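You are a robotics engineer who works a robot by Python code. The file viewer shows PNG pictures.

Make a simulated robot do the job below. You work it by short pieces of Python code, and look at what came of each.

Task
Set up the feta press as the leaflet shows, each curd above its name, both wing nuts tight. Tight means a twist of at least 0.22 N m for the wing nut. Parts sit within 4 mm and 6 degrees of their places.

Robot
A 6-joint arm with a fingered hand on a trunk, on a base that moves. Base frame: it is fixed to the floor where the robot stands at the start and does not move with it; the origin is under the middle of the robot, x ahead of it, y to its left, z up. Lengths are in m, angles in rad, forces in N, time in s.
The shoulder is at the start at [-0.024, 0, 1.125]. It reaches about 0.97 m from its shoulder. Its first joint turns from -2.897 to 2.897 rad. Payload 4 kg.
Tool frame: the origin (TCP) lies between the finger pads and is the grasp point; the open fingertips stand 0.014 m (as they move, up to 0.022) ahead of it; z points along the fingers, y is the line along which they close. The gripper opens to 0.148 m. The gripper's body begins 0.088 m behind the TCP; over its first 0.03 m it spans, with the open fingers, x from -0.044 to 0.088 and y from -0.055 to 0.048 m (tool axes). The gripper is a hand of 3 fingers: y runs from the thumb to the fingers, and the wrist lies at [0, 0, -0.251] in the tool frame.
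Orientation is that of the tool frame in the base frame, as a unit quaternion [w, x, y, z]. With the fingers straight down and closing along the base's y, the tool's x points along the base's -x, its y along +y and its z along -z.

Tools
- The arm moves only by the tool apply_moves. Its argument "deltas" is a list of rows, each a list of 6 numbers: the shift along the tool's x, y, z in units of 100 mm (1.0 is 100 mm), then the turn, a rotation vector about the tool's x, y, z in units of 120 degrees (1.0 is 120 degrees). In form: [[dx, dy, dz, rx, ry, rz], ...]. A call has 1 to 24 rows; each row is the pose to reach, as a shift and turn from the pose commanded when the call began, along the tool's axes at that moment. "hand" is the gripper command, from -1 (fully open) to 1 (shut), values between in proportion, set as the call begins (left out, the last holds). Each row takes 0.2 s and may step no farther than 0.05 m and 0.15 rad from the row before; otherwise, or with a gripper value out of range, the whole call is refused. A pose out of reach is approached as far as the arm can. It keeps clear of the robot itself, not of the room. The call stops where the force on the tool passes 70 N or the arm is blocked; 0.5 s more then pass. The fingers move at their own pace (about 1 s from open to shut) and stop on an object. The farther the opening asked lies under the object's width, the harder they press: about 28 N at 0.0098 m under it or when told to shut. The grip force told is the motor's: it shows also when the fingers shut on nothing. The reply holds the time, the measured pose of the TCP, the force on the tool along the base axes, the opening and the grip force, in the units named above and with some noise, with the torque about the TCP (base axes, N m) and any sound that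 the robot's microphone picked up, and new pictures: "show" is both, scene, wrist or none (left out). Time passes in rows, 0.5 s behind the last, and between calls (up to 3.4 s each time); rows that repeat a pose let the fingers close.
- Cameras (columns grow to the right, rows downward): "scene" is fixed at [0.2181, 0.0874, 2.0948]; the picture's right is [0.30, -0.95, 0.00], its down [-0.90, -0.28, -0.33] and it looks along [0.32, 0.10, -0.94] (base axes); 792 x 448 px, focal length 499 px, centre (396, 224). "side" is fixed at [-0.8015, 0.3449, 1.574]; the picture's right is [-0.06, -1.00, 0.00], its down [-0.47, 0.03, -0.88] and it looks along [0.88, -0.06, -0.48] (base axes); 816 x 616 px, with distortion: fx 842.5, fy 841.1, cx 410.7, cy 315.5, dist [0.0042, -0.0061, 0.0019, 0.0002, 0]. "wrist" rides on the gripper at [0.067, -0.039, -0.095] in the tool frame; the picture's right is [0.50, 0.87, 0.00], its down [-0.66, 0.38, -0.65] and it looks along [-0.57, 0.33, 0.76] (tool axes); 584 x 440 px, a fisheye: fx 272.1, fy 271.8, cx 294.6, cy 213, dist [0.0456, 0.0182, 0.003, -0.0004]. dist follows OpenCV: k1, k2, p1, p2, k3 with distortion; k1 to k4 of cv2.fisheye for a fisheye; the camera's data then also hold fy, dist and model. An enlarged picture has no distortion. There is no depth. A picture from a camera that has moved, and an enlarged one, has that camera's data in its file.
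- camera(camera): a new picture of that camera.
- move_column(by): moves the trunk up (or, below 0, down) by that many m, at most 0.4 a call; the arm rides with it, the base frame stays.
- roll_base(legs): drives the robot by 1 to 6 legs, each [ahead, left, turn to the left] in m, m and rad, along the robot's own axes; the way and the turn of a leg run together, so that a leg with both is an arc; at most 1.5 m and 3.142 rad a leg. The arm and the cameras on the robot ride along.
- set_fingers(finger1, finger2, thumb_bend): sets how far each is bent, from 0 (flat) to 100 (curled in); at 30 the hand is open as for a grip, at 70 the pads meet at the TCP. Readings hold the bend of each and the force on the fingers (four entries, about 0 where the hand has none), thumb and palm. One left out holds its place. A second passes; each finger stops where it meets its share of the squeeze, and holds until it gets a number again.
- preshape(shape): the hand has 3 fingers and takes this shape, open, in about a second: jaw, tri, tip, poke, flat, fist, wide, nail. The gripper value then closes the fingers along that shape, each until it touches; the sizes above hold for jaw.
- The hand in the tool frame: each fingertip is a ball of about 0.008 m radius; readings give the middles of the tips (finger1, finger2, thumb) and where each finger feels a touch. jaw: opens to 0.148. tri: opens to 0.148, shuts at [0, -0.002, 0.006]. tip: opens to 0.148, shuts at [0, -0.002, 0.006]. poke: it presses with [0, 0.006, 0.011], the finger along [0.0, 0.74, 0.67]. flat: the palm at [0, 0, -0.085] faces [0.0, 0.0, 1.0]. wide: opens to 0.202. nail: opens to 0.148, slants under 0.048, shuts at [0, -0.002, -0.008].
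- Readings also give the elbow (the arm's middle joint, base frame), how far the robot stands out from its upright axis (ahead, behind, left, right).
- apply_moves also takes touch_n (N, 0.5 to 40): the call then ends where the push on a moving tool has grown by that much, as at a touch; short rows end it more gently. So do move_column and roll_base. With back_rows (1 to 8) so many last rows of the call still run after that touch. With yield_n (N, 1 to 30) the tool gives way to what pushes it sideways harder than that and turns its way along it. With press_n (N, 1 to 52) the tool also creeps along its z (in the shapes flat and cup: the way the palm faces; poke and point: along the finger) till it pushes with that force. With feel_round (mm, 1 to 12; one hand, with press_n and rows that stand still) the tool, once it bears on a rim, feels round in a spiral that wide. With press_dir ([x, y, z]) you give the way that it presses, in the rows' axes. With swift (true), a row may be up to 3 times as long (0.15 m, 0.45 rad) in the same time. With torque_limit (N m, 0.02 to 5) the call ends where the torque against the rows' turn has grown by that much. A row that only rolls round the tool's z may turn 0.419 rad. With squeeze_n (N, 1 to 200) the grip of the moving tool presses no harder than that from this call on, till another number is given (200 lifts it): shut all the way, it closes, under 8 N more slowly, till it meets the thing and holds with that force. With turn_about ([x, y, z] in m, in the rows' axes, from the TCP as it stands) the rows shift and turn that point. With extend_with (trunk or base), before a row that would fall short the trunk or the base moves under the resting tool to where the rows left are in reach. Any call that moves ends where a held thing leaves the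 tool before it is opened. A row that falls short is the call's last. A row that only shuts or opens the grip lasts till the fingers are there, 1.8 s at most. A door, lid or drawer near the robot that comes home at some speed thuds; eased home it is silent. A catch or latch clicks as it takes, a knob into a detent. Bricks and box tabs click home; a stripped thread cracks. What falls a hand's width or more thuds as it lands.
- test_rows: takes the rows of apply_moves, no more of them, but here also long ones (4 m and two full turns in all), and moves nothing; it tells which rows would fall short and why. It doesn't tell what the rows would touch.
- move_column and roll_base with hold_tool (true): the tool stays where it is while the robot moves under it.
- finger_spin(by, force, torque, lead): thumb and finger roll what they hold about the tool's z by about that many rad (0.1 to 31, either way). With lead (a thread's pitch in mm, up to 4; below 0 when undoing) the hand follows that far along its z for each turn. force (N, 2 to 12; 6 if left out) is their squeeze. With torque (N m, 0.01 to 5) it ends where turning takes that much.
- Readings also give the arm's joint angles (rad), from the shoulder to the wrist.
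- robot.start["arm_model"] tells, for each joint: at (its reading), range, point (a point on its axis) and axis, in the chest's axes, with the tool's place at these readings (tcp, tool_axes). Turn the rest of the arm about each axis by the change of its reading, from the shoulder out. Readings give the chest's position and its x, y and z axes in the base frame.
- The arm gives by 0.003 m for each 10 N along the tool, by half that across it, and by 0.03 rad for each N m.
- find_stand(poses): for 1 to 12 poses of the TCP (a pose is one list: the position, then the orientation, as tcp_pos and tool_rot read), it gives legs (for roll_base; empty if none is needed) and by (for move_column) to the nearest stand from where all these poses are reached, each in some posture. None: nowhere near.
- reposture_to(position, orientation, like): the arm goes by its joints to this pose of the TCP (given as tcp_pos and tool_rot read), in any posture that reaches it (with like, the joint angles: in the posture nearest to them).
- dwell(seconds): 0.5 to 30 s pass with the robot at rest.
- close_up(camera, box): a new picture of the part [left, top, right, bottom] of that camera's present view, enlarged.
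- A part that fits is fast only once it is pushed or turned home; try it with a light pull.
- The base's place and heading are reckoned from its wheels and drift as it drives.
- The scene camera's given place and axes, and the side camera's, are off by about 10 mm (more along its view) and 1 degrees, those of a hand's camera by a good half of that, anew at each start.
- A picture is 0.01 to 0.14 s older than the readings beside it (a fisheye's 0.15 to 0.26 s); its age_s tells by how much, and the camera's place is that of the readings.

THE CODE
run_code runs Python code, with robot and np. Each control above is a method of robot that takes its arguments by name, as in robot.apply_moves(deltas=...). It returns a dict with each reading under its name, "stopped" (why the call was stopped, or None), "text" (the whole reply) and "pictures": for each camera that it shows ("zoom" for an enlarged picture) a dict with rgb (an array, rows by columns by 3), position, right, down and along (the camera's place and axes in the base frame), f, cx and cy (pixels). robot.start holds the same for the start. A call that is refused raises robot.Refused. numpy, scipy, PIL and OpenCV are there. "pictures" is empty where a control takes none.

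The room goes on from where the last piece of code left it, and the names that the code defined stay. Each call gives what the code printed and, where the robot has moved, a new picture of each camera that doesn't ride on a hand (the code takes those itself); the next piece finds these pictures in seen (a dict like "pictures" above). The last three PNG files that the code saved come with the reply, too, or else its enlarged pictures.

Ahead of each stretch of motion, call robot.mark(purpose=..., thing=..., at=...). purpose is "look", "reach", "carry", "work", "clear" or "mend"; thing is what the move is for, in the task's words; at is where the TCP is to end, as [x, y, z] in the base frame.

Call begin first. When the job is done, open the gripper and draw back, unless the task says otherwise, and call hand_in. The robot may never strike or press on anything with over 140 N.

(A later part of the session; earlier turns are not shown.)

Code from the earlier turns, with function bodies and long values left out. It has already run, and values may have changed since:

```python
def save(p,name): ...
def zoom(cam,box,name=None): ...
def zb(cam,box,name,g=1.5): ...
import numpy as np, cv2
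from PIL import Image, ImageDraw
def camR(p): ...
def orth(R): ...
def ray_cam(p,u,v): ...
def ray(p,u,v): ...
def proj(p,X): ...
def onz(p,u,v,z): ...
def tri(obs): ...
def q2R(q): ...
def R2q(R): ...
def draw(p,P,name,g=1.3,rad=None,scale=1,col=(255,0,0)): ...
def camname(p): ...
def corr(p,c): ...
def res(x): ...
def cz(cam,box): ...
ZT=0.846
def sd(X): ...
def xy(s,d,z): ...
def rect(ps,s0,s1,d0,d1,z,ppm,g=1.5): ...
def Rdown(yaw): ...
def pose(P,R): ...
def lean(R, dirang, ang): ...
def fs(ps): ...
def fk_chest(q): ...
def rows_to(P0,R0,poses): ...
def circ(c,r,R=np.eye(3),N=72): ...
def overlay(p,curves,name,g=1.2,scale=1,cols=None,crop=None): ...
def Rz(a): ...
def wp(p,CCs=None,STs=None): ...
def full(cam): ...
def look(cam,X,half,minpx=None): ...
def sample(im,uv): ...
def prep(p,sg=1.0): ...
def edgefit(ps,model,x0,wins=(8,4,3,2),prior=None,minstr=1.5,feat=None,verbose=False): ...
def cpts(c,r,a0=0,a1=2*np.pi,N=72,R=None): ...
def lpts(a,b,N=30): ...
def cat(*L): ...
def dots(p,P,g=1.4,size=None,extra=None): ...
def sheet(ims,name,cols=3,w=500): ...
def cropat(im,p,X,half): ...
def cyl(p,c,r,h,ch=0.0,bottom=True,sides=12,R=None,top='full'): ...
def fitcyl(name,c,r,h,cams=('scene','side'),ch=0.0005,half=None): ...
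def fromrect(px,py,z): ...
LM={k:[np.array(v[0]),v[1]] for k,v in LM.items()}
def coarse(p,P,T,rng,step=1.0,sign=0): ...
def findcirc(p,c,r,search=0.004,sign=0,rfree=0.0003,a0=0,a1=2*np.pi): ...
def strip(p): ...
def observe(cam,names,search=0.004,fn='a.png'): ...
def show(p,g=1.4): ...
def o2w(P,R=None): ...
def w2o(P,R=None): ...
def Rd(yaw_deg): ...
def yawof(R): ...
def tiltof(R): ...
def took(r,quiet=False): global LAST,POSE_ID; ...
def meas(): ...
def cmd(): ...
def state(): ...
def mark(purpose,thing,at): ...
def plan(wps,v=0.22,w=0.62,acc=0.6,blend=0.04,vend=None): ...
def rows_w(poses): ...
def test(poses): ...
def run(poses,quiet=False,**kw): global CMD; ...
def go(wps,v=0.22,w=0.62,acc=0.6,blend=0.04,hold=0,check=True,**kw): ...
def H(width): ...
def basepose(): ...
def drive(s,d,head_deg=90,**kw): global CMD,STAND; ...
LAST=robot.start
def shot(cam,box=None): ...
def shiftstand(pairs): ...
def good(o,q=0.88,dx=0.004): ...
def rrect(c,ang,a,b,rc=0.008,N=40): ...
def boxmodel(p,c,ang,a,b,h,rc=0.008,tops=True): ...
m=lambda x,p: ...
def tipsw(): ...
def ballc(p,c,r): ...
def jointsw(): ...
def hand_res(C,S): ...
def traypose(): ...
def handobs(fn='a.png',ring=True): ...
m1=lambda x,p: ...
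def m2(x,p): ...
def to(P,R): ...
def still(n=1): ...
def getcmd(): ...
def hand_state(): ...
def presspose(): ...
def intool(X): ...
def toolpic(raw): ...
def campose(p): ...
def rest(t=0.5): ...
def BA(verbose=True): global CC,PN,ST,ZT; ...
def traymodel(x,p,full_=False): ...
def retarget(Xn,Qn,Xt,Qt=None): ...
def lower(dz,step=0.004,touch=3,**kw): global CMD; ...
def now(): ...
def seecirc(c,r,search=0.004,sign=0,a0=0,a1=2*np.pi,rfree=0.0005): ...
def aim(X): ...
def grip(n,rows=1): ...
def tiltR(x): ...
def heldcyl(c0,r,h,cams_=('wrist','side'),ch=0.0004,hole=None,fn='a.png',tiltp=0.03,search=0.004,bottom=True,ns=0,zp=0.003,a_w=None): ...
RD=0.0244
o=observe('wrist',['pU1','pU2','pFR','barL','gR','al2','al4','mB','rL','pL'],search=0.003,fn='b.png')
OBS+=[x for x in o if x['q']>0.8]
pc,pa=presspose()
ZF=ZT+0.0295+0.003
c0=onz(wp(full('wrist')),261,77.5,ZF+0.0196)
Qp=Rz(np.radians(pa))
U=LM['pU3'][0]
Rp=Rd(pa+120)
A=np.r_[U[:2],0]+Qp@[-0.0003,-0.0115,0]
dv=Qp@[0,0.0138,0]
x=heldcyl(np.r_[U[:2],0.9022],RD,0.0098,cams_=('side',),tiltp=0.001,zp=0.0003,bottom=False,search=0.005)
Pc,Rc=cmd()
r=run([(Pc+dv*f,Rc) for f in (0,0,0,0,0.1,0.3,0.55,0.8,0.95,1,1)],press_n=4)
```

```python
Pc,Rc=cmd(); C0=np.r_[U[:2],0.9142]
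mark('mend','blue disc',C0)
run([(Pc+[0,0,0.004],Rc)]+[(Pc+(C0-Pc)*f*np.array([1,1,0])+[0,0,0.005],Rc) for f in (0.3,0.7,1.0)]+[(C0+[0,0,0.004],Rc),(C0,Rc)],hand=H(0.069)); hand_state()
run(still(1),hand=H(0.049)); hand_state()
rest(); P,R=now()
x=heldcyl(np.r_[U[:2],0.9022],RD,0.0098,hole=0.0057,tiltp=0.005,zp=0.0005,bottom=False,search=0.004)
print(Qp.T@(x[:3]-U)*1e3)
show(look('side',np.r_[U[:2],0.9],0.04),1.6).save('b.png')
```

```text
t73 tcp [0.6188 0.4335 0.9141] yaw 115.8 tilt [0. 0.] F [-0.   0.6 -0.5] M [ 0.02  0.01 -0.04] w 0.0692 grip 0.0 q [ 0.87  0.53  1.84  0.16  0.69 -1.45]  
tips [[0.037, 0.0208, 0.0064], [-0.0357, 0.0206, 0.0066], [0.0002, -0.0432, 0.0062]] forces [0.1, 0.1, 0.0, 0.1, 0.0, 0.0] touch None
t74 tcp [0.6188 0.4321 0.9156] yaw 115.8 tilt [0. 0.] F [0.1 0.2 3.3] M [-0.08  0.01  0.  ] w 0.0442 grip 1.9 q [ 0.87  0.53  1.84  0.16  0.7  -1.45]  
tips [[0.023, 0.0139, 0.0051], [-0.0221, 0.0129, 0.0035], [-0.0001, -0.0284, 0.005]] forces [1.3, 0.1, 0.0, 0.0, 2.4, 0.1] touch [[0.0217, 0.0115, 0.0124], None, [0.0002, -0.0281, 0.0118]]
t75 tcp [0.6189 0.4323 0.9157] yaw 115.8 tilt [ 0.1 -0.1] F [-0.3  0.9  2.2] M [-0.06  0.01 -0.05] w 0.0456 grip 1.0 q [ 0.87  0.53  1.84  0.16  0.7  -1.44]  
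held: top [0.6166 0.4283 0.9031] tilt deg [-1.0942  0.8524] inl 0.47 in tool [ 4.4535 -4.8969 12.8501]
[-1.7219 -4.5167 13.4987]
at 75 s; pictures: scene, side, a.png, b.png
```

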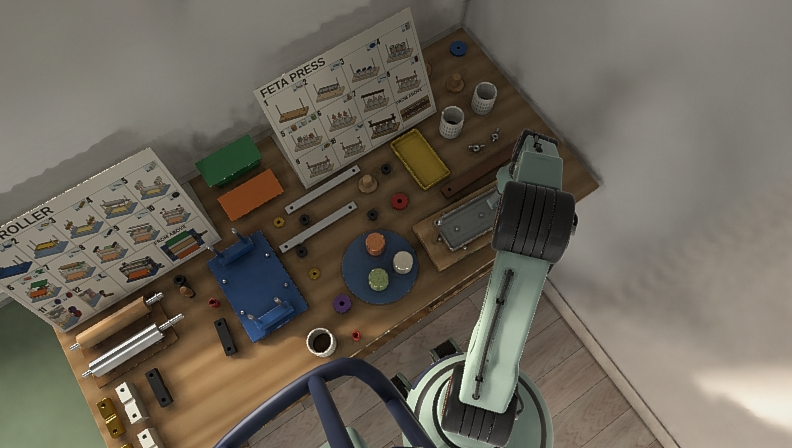

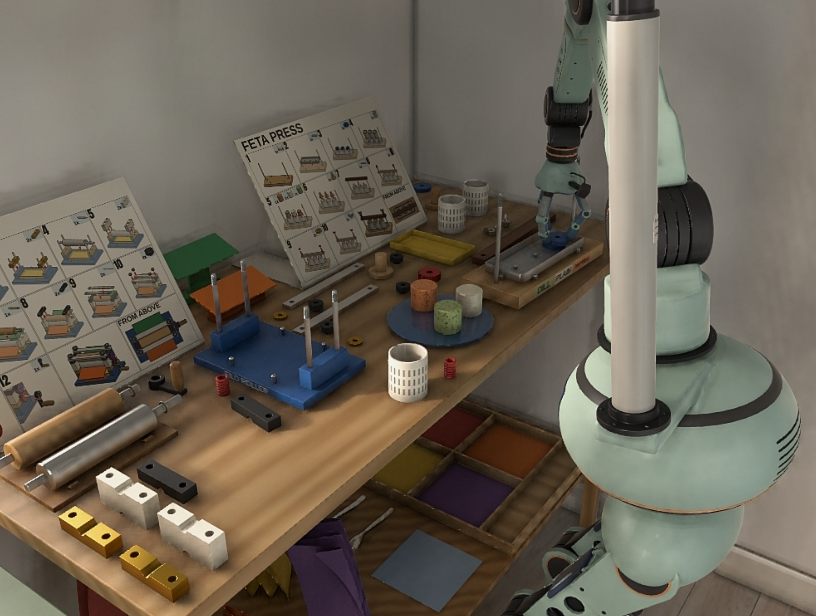

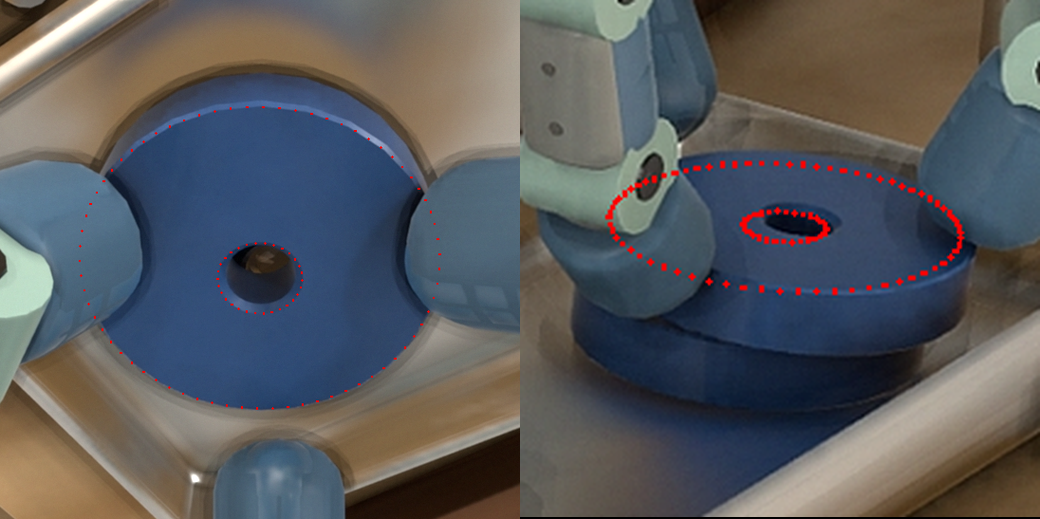

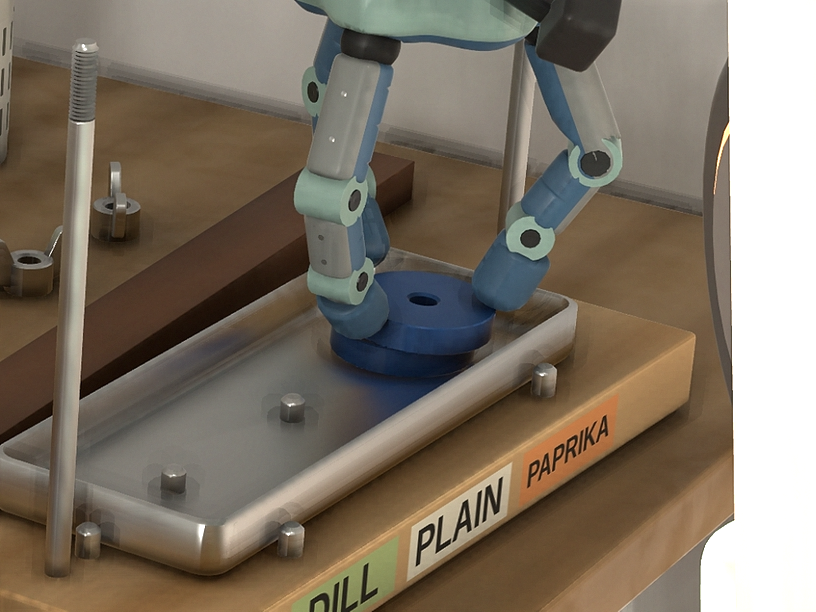

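```python
Pc,Rc=cmd()
hole=np.r_[U[:2],0]+Qp@[-0.001,-0.006,0]; T1=hole+0.0820*Rc[:,1]; T1[2]=0.9022+0.014+0.008
mark('mend','blue disc',T1)
run([(Pc+[0,0,z],Rc) for z in (0.002,0.006,0.011)],hand=H(0.07))
go([(T1,None)],v=0.1,hand=-1)
rest(); P,R=now()
ps=[wp(look('scene',np.r_[hole[:2],0.902],0.03)),wp(look('side',np.r_[hole[:2],0.902],0.03))]
x=heldcyl(np.r_[hole[:2],0.9022],RD,0.0098,tiltp=0.002,zp=0.0005,bottom=False,search=0.003)
print(Qp.T@(x[:3]-U)*1e3, 'thumb',Qp.T@(P+R@np.array(LAST['fingertips'][2])-U)*1e3)
sheet([show(p,1.6) for p in ps],'b.png',2,780)
```

```text
t76 tcp [0.6195 0.4326 0.9254] yaw 115.8 tilt [0. 0.] F [0.6 0.7 1. ] M [ 0.01 -0.02  0.02] w 0.0692 grip 0.2 q [ 0.88  0.51  1.83  0.16  0.71 -1.44]  
t77 tcp [0.5824 0.5021 0.9257] yaw 115.8 tilt [ 0.1 -0.1] F [ 0.1 -0.2 -0.8] M [0.02 0.03 0.01] w 0.1472 grip 0.0 q [ 0.73  0.55  1.75  0.13  0.75 -1.27]  
t77 tcp [0.5826 0.5019 0.9257] yaw 115.8 tilt [0. 0.] F [-0.2 -0.3  0.1] M [ 0.04 -0.02  0.  ] w 0.1472 grip 0.1 q [ 0.73  0.55  1.75  0.13  0.75 -1.27]  
held: top [0.6163 0.4272 0.9033] tilt deg [ 0.4534 -0.7971] inl 0.74 in tool [  1.9499 -81.665   20.9992]
[-1.9907 -5.5823 13.7184] thumb [-0.5284 -5.4673 29.62  ]
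at 77 s; pictures: scene, side, a.png, b.png
```

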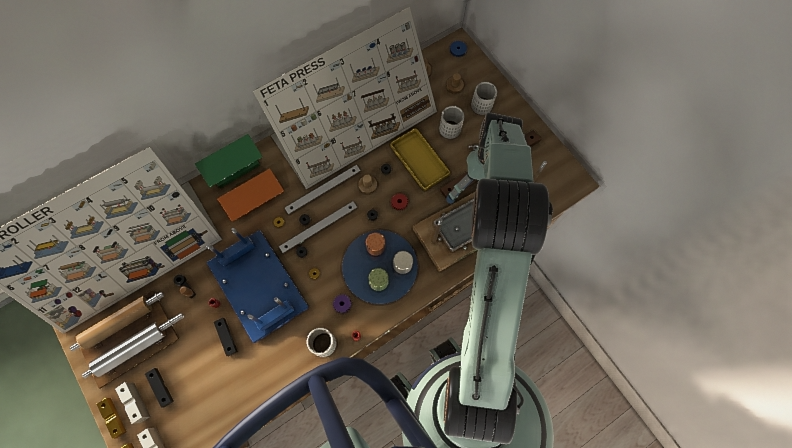

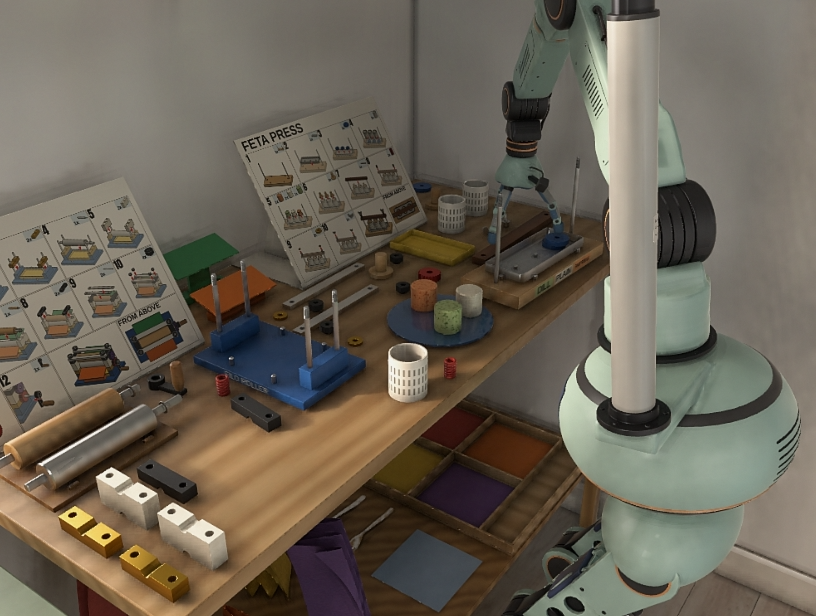

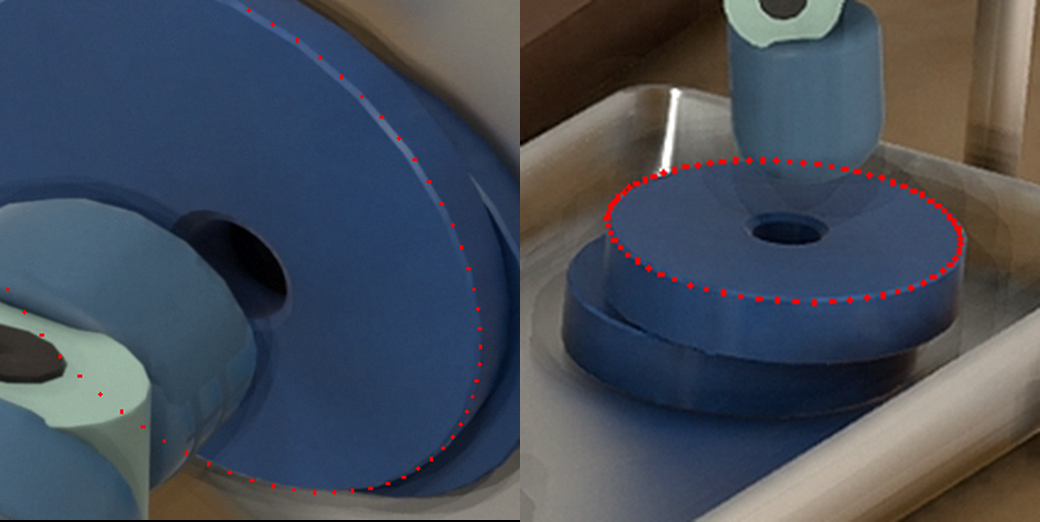

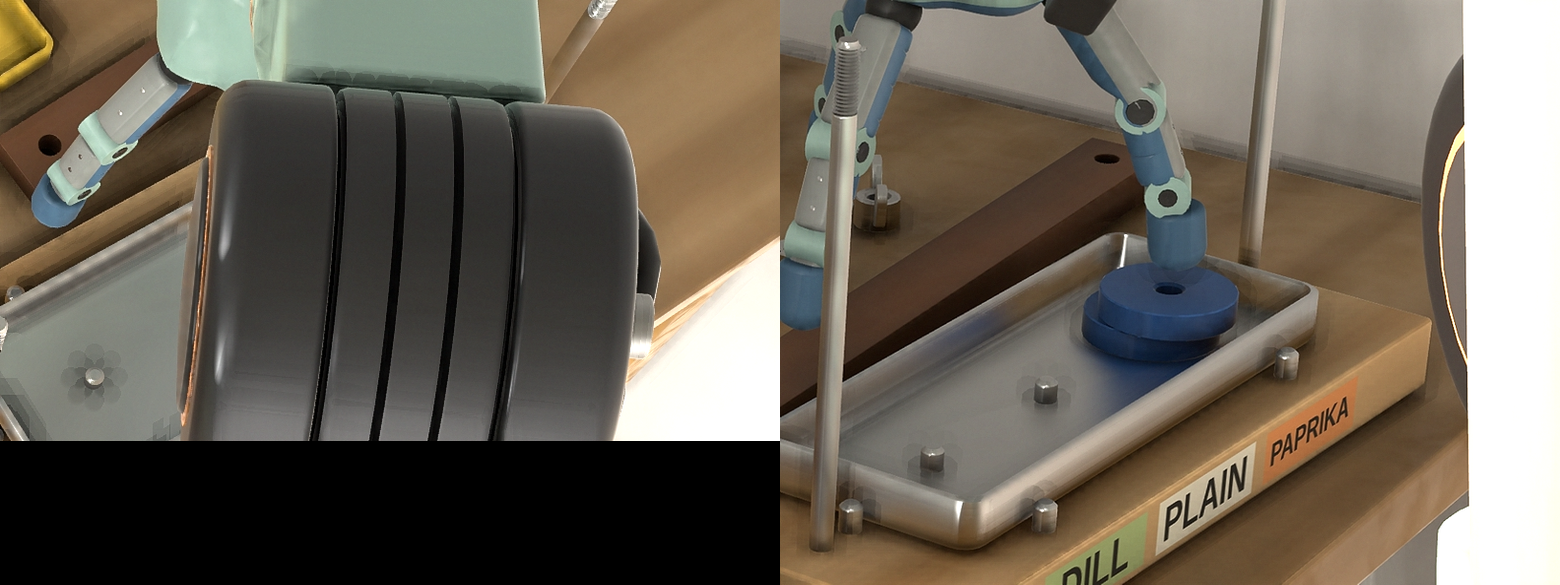

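```python
Pc,Rc=cmd(); T2=Pc+Qp@[-0.0015,0.0005,-0.0075]; dv=Qp@[0.0015,0.0062,0]
mark('mend','blue disc',T2+dv)
go([(T2,None)],v=0.05)
r=run([(T2+dv*f,Rc) for f in (0,0,0,0,0.15,0.45,0.8,1,1)],press_n=3); hand_state()
CMD=getcmd(); print(cmd()[0])
show(look('side',np.r_[U[:2],0.9],0.04),1.6).save('b.png')
```

```text
t78 tcp [0.5802 0.5023 0.9174] yaw 115.8 tilt [0. 0.] F [-0.5  0.4  0.6] M [-0.01  0.01  0.02] w 0.1472 grip 0.1 q [ 0.72  0.56  1.76  0.13  0.74 -1.27]  
t80 tcp [0.5817 0.5074 0.9139] yaw 115.6 tilt [ 0.2 -0.4] F [1.  0.2 3.1] M [-0.28 -0.15  0.  ] w 0.1479 grip 0.2 q [ 0.71  0.57  1.73  0.12  0.74 -1.25]  
tips [[0.0712, 0.0419, 0.0061], [-0.0706, 0.0414, 0.0063], [-0.0003, -0.0835, 0.0056]] forces [0.1, 0.0, 0.0, 0.0, 3.7, 0.1] touch [None, None, [-0.0004, -0.089, 0.0122]]
[0.5821 0.508  0.9138]
at 80 s; pictures: scene, side, b.png
```

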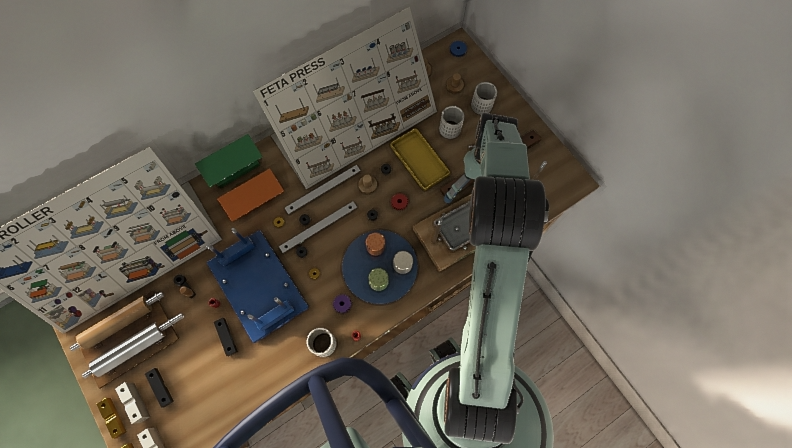

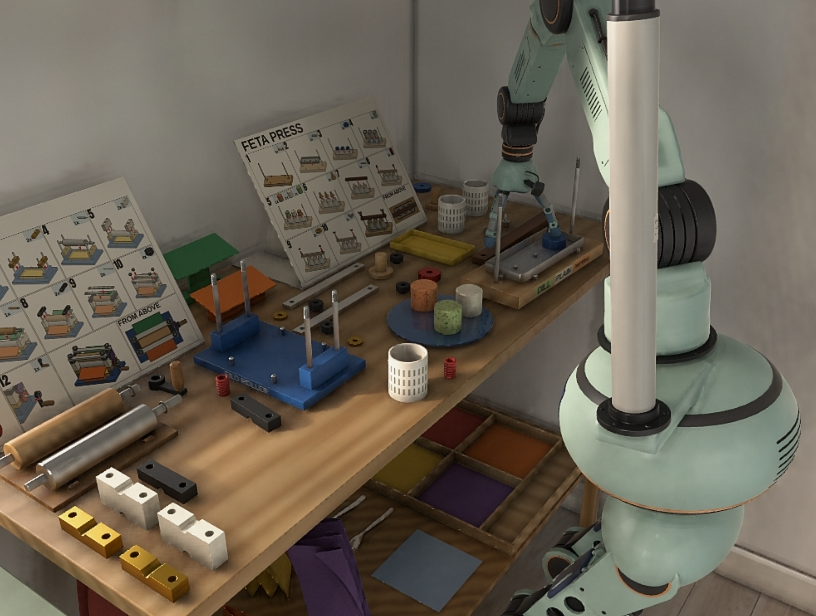

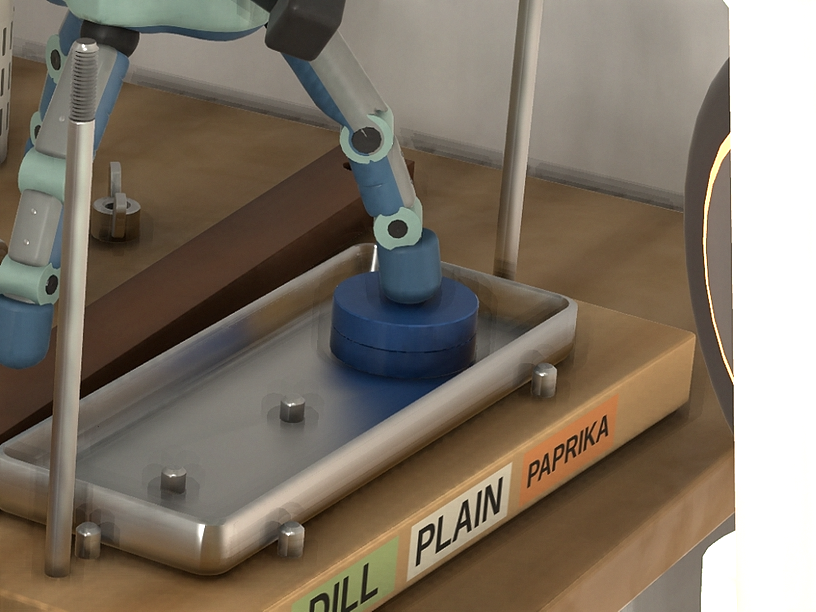

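```python
Pc,Rc=cmd(); Rp=Rd(pa+120)
mark('mend','blue disc',np.r_[U[:2],0.9045])
go([(Pc+[0,0,0.014],Rp),(np.r_[U[:2],0.928],Rp)],v=0.1,blend=0.008,hand=H(0.056))
rest(); P,R=now()
x=heldcyl(np.r_[U[:2],0.9022],RD,0.0098,hole=0.0057,tiltp=0.002,zp=0.0005,bottom=False,search=0.003)
print(Qp.T@(x[:3]-U)*1e3); hand_state()
o=observe('wrist',['pU1','pU2','pFR','nA','barR'],search=0.003,fn='b.png')
```

```text
t82 tcp [0.6197 0.4331 0.929 ] yaw 115.7 tilt [0.1 0.2] F [-0.6  0.2 -0.5] M [-0.03  0.04 -0.01] w 0.066 grip 2.1 q [ 0.88  0.51  1.83  0.16  0.72 -1.44]  
t83 tcp [0.6195 0.4334 0.929 ] yaw 115.7 tilt [0.2 0.1] F [-1.1  0.1 -0.6] M [ 0.02  0.03 -0.02] w 0.0542 grip 0.0 q [ 0.88  0.51  1.83  0.15  0.72 -1.44]  
held: top [0.6173 0.435  0.9033] tilt deg [1.2677 0.3485] inl 0.55 in tool [ 2.1604  0.6617 25.2569]
[-1.5157  2.2277 13.7374]
tips [[0.0284, 0.0163, 0.0041], [-0.0285, 0.0161, 0.0048], [-0.0005, -0.0356, 0.0058]] forces [0.0, 0.1, 0.0, 0.0, 0.0, 0.1] touch None
at 83 s; pictures: scene, side, a.png, b.png
```

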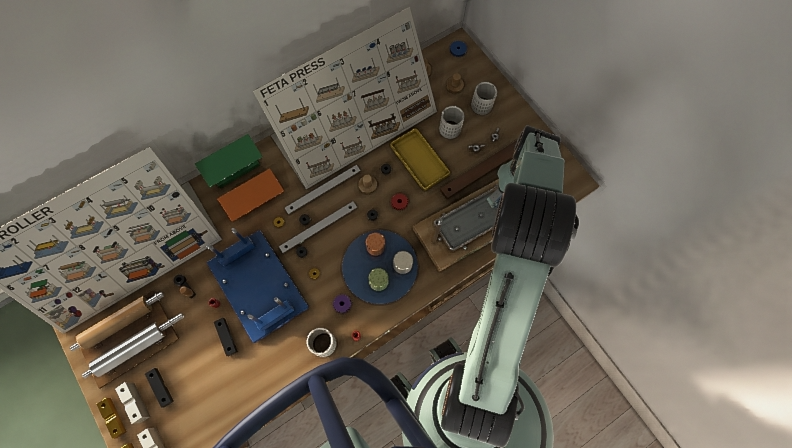

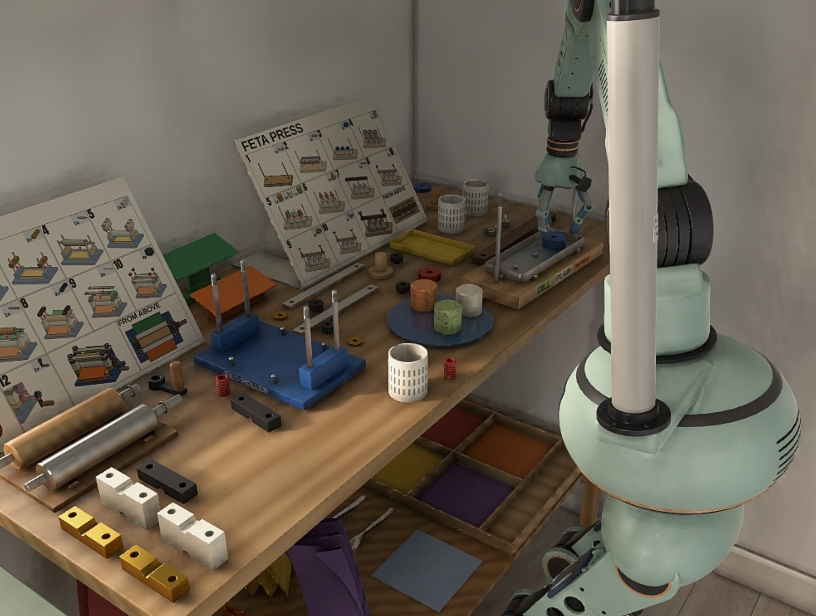

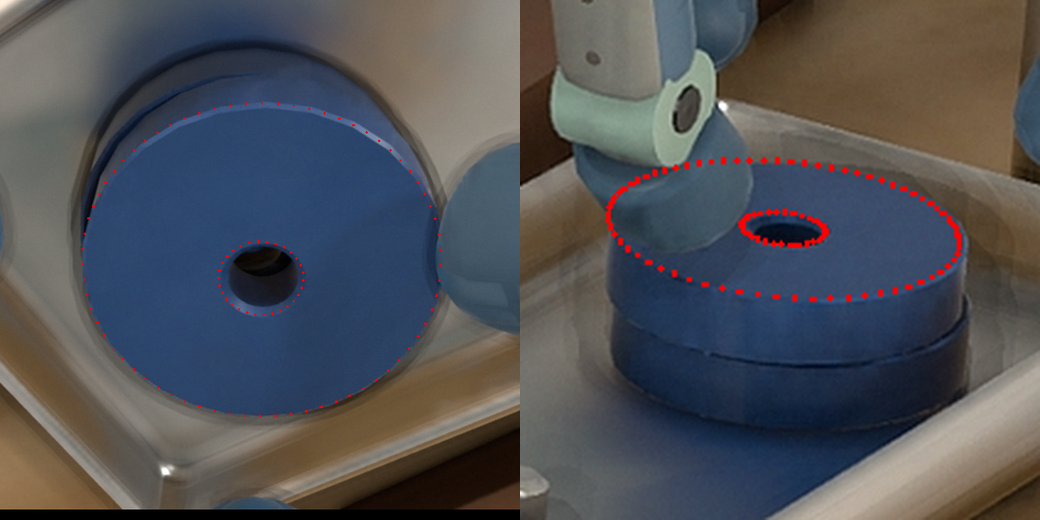

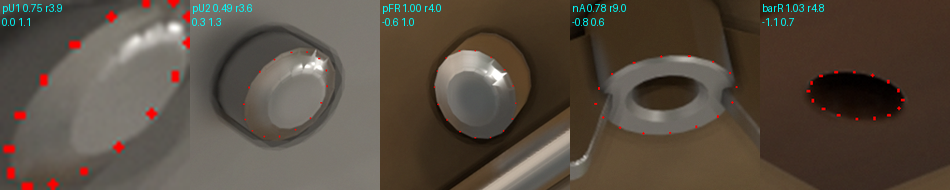

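```python
T=aim(np.r_[x[:2],0.9135])+0.001*R[:,1]
go([(T,None)],v=0.06,hand=H(0.0595)); hand_state()
r=lower(0.0085,step=0.003,touch=4); hand_state()
grip(7.5)
P,R=meas(); pz2=wp(look('side',P,0.04)); overlay(pz2,[ballc(pz2,t,0.008) for t in tipsw()],'c.png',scale=1.3,g=1.6)
```

```text
t84 tcp [0.6151 0.4334 0.9136] yaw 115.7 tilt [0.2 0.1] F [-0.3  0.1  0.1] M [ 0.01 -0.02 -0.01] w 0.0597 grip 0.0 q [ 0.87  0.53  1.84  0.16  0.69 -1.44]  
tips [[0.032, 0.0188, 0.0059], [-0.033, 0.0195, 0.006], [0.0, -0.0386, 0.0054]] forces [0.0, 0.0, 0.0, 0.0, 0.0, 0.0] touch None
t85 tcp [0.6172 0.4333 0.9037] yaw 115.7 tilt [0.3 0.2] F [-0.8 -1.5  3.4] M [ 0.11 -0.07 -0.04] w 0.0589 grip 0.0 q [ 0.87  0.55  1.85  0.17  0.66 -1.45]  
  went down 8.5 mm
tips [[0.032, 0.0188, 0.0059], [-0.0307, 0.017, 0.0043], [0.0, -0.0386, 0.0054]] forces [0.0, 3.2, 0.0, 0.0, 0.2, 0.1] touch [None, [-0.0379, 0.0238, 0.005], None]
t86 tcp [0.6153 0.4325 0.9036] yaw 115.8 tilt [0.1 0.1] F [ 0.4  0.5 -1. ] M [ 0.01 -0.    0.02] w 0.0446 grip 7.8 q [ 0.87  0.55  1.85  0.16  0.66 -1.45]  
tips [[0.0246, 0.0145, 0.0058], [-0.0264, 0.0146, 0.0059], [-0.0004, -0.0315, 0.0062]] forces [6.6, 7.0, 0.0, 0.1, 6.6, 0.0] touch [[0.0194, 0.0112, 0.0058], [-0.0223, 0.0107, 0.006], [-0.0012, -0.0256, 0.0055]]
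at 86 s; pictures: scene, side, c.png
```

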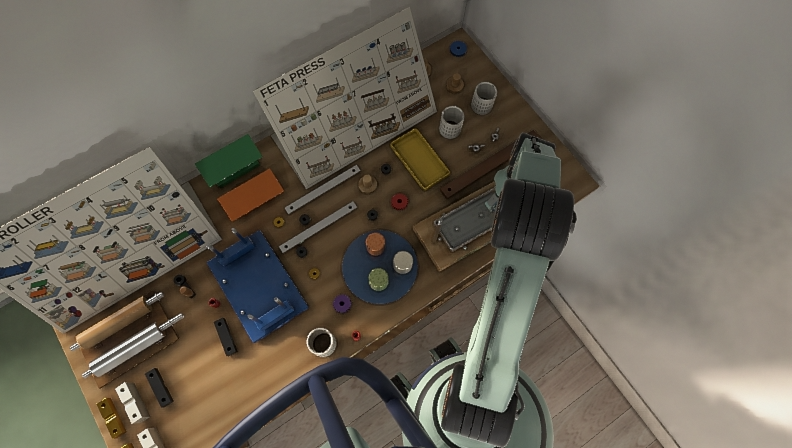

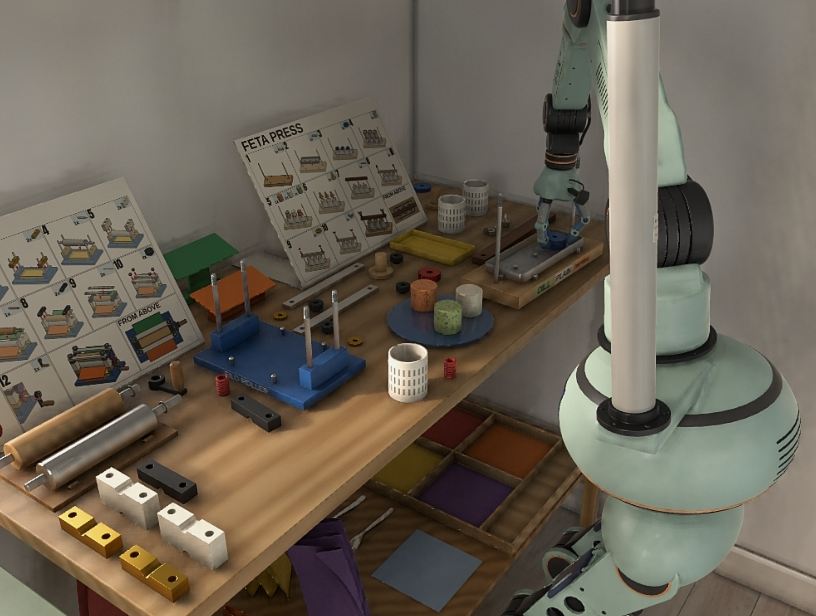

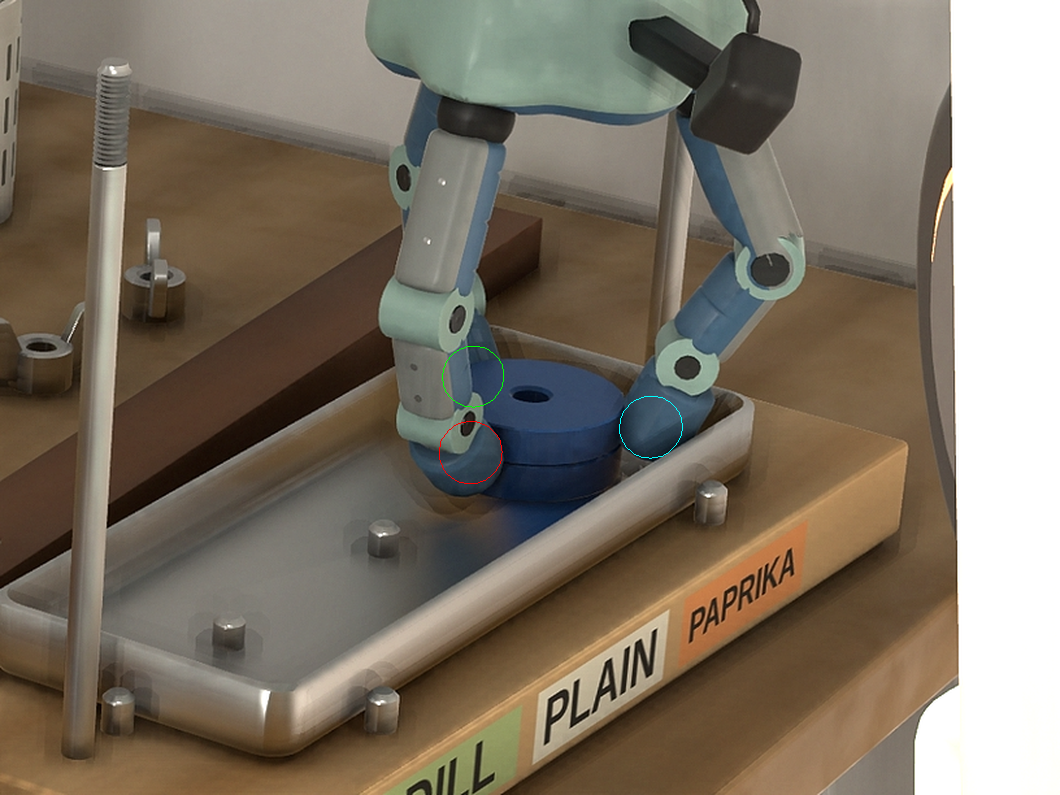

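```python
Pc,Rc=cmd(); U2=LM['pU2'][0]
mark('carry','blue disc',np.r_[U2[:2],0.899])
go([(Pc+[0,0,0.016],None)],v=0.04); hand_state()
show(look('side',np.r_[U[:2],0.9],0.04),1.6).save('b.png')
```

```text
t87 tcp [0.6162 0.4341 0.9206] yaw 115.8 tilt [0.1 0.1] F [-0.  -0.4  0.2] M [0.04 0.   0.  ] w 0.0446 grip 7.3 q [ 0.87  0.52  1.84  0.16  0.7  -1.44]  
tips [[0.0246, 0.0145, 0.0058], [-0.0264, 0.0146, 0.0059], [-0.0004, -0.0315, 0.0062]] forces [6.6, 7.0, 0.0, 0.1, 6.6, 0.0] touch [[0.0197, 0.0116, 0.0058], [-0.0203, 0.011, 0.0062], [0.0004, -0.0256, 0.0053]]
at 87 s; pictures: scene, side, b.png
```

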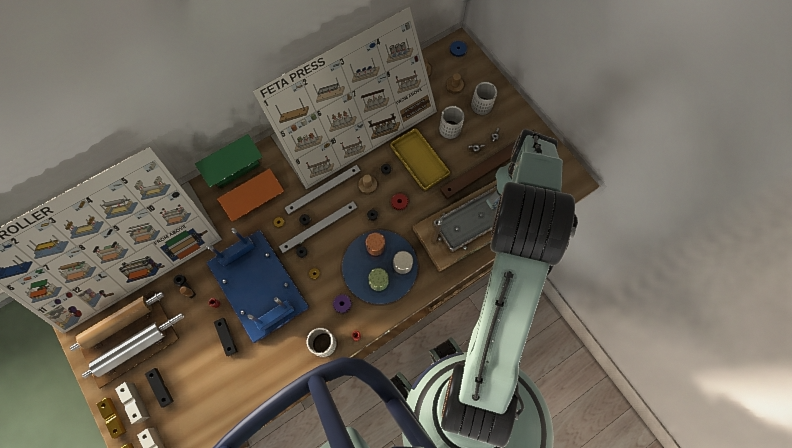

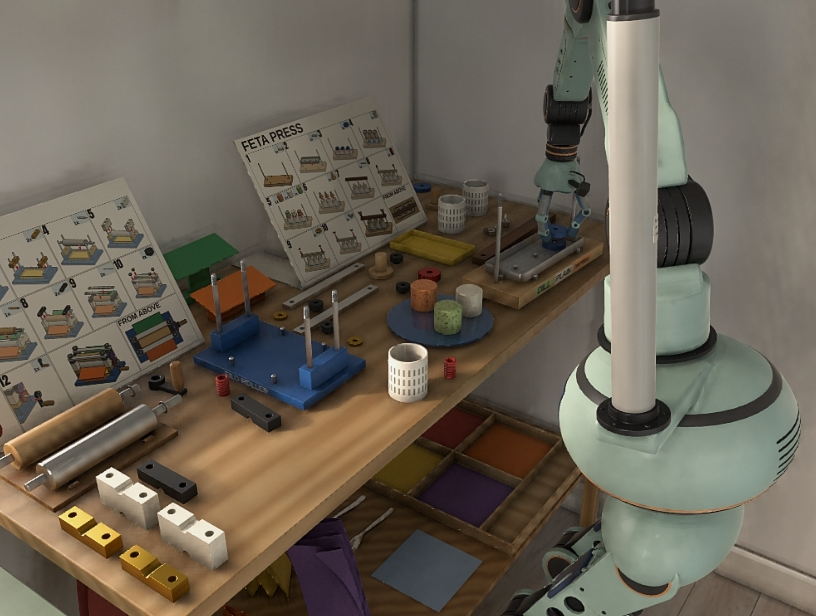

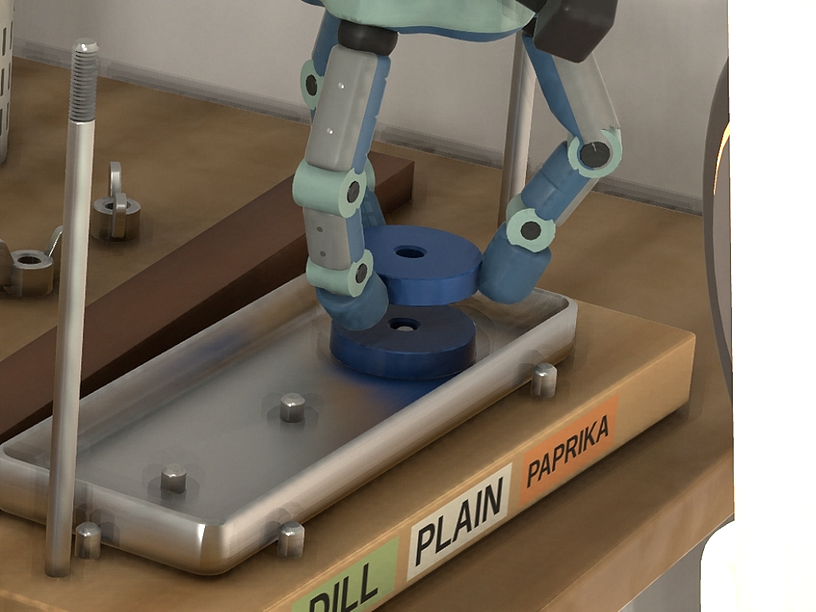

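```python
Pc,Rc=cmd()
go([(np.r_[U2[:2]+0.002*Rc[:2,1],Pc[2]],None)],v=0.1)
rest(); P,R=now()
x=heldcyl(P+R@[0,-0.002,0.0003],RD,0.0098,hole=0.0057)
o=observe('wrist',['pU1','pFL','pFR','pL'],search=0.003,fn='b.png')
o2=observe('scene',['pU1','pFL','pL'],search=0.003,fn='c.png')
print(Qp.T@(x[:3]-U2)*1e3)
```

```text
t88 tcp [0.5461 0.4383 0.9217] yaw 115.8 tilt [0.3 0. ] F [0.  0.1 0.4] M [ 0.    0.   -0.01] w 0.0449 grip 7.1 q [ 0.76  0.42  2.01  0.15  0.62 -1.34]  
t89 tcp [0.5464 0.4384 0.9215] yaw 115.8 tilt [0.1 0.1] F [ 0.4  0.2 -1.6] M [ 0.03  0.01 -0.02] w 0.0449 grip 7.7 q [ 0.76  0.42  2.01  0.16  0.62 -1.34]  
held: top [0.5488 0.4391 0.9202] tilt deg [0.4959 0.6865] inl 0.69 in tool [-0.722  -1.319   0.6237]
[ 1.8389  1.1291 30.6336]
at 89 s; pictures: scene, side, a.png, b.png, c.png
```

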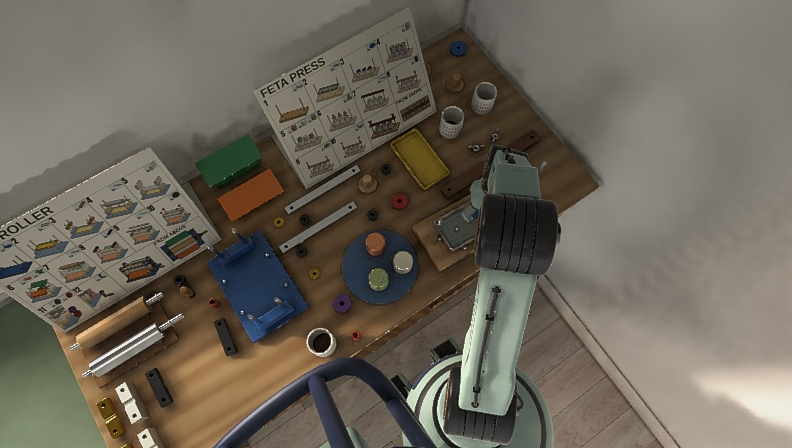

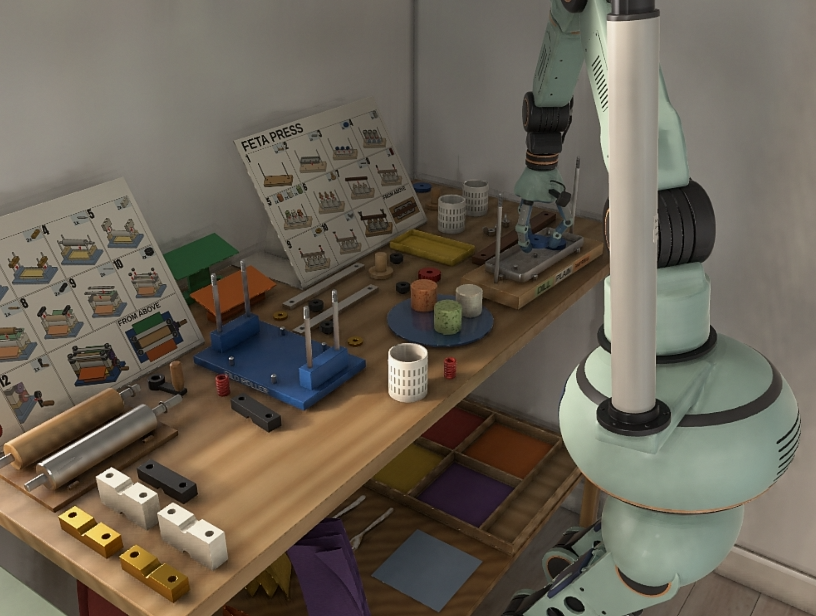

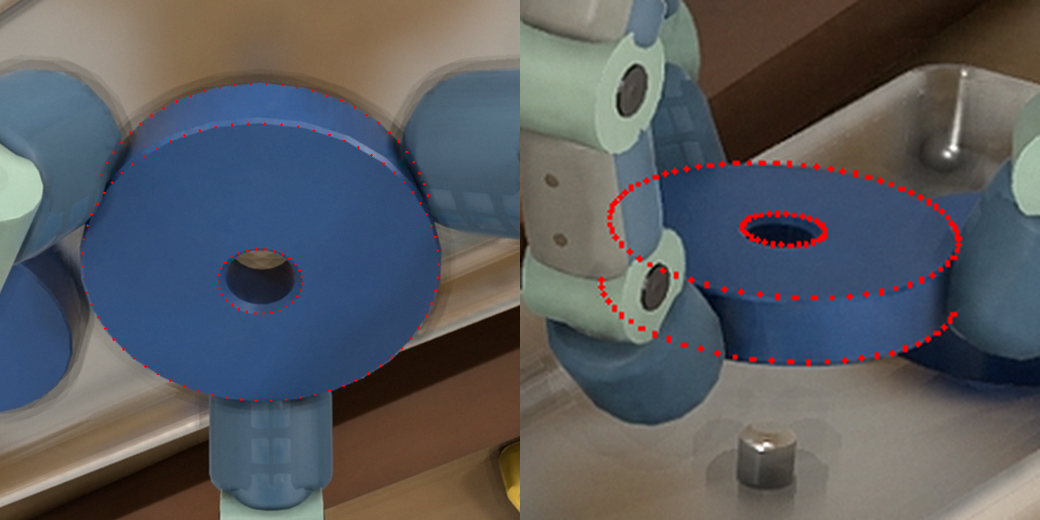

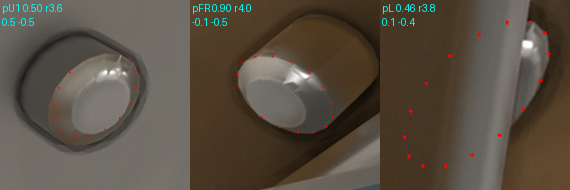

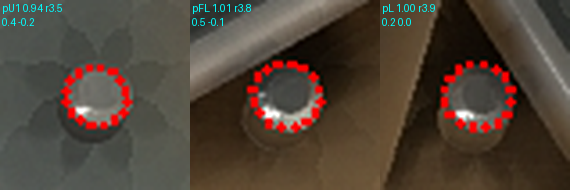

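```python
tg=retarget(x[:3],None,np.r_[U2[:2]+[0.0005,-0.0004],0.895+0.0098])
go([tg],v=0.05)
r=lower(0.010,step=0.0025,touch=4); hand_state()
P,R=meas(); show(look('side',P,0.04),1.6).save('b.png'); show(look('wrist',P,0.04),1.6).save('a.png')
```

```text
t90 tcp [0.5452 0.4394 0.9052] yaw 115.8 tilt [0.1 0.1] F [-0.5  0.3  0.5] M [0.02 0.03 0.03] w 0.0457 grip 7.7 q [ 0.75  0.45  2.02  0.16  0.58 -1.34]  
t91 tcp [0.5437 0.4392 0.8984] yaw 115.7 tilt [0.2 0.1] F [ 0.  -1.1  1.2] M [ 0.08 -0.04 -0.06] w 0.0464 grip 7.7 q [ 0.75  0.46  2.03  0.17  0.56 -1.35] STOP: stopped in row 4: the force on the tool changed by as much as was asked; the commanded pose now lies on the row's line, as far along as the tool got 
  went down 5.4 mm
tips [[0.0251, 0.0131, 0.0054], [-0.0255, 0.0143, 0.0055], [-0.0004, -0.0315, 0.0062]] forces [5.6, 9.9, 0.0, 0.0, 7.7, 0.1] touch [[0.0202, 0.0108, 0.0055], [-0.0241, 0.0136, 0.0038], [-0.0015, -0.0258, 0.0052]]
at 91 s; pictures: scene, side, b.png, a.png
```

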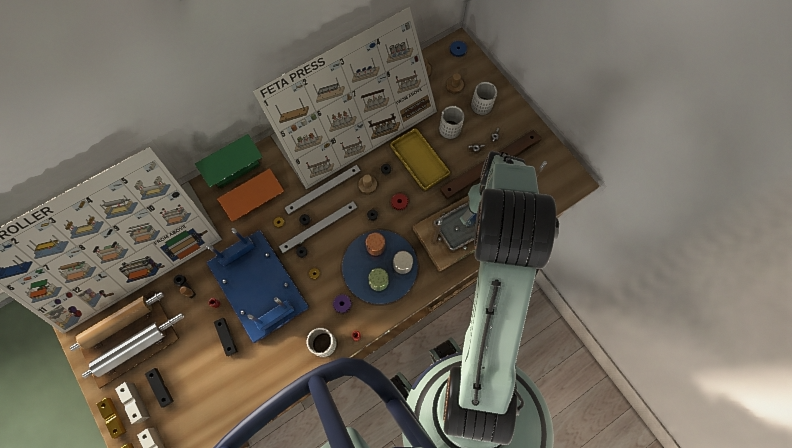

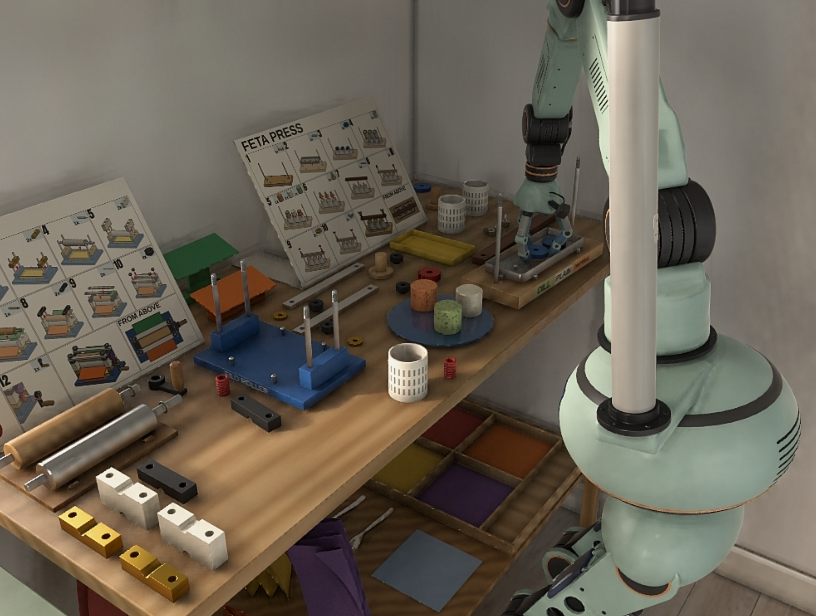

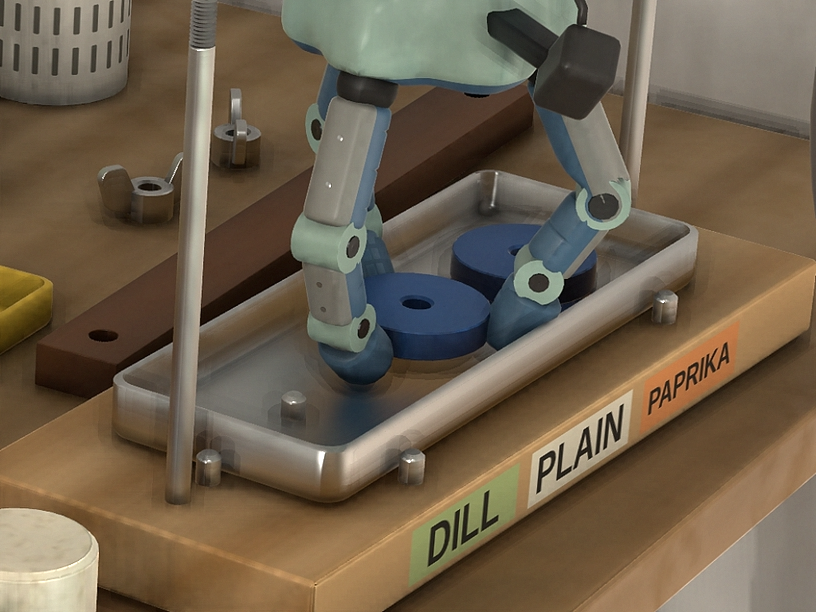

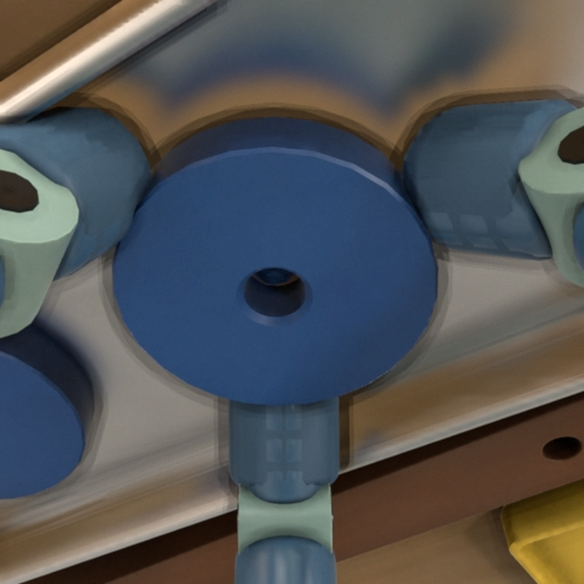

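```python
Pc,Rc=cmd()
mark('clear','blue disc',np.r_[Pc[:2],1.13])
run([(Pc+[0,0,z],Rc) for z in (0.0005,0.001,0.002,0.003)],hand=H(0.053)); hand_state()
go([(Pc+[0,0,0.03],Rc),(np.r_[Pc[:2]+[-0.0,0.0],1.06],Rc),(np.array([0.47,0.52,1.13]),Rd(116))],blend=0.03)
rest()
show(look('side',U2,0.06),1.5).save('b.png')
def fsw(P,R):
    r=robot.find_stand(poses=[pose(*w2o(P,R))])
    if r['legs'] is None: return None
    x,y,h=basepose()
    for a,l,t in r['legs']:
        x+=a*np.cos(h)-l*np.sin(h); y+=a*np.sin(h)+l*np.cos(h); h+=t
    return (round(x,3),round(y,3),round(np.degrees(h)),r['by'])
cC=LM['discC'][0]; print(cC,basepose())
for t in (0,4,8,12,16,20,25): print(t,fsw(np.r_[cC[:2],0.865],lean(Rd(120),np.radians(72),np.radians(t))))
for dd in (0.78,0.8,0.82,0.84,0.86): print(dd,fsw(np.r_[0.82,dd,0.865],Rd(120)))
show(full('wrist'),1.3).resize((1168,880),Image.LANCZOS).save('a.png')
```

```text
t92 tcp [0.5447 0.4389 0.9018] yaw 115.7 tilt [0.1 0.1] F [-0.9 -1.3  0.6] M [ 0.03 -0.03 -0.02] w 0.0517 grip 0.0 q [ 0.75  0.45  2.02  0.17  0.57 -1.34]  
tips [[0.0275, 0.0152, 0.0058], [-0.0294, 0.0156, 0.0056], [0.0004, -0.0339, 0.0058]] forces [0.1, 1.8, 0.0, 0.0, 0.0, 0.0] touch [None, [-0.0379, 0.0239, 0.0028], None]
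t95 tcp [0.4689 0.52   1.1298] yaw 115.7 tilt [ 0.2 -0. ] F [-0.2  1.5  0.7] M [-0.02 -0.01  0.03] w 0.0536 grip 0.1 q [ 0.55  0.15  1.7   0.07  1.18 -1.02]  
t95 tcp [0.469  0.5198 1.1297] yaw 115.8 tilt [0.1 0.1] F [-0.1  0.7 -0.4] M [ 0.01 -0.01 -0.02] w 0.0536 grip 0.2 q [ 0.55  0.15  1.7   0.07  1.18 -1.03]  
[0.8192 0.8924 0.8594] [0.2416 0.1356 1.5635]
0 None
4 None
8 None
12 None
16 (np.float64(0.542), np.float64(0.208), 120, 0.0)
20 (np.float64(0.542), np.float64(0.208), 90, 0.0)
25 (np.float64(0.542), np.float64(0.208), 90, 0.0)
0.78 (np.float64(0.542), np.float64(0.208), 90, 0.0)
0.8 (np.float64(0.542), np.float64(0.208), 90, 0.0)
0.82 (np.float64(0.542), np.float64(0.208), 120, 0.0)
0.84 None
0.86 None
at 95 s; pictures: scene, side, b.png, a.png
```

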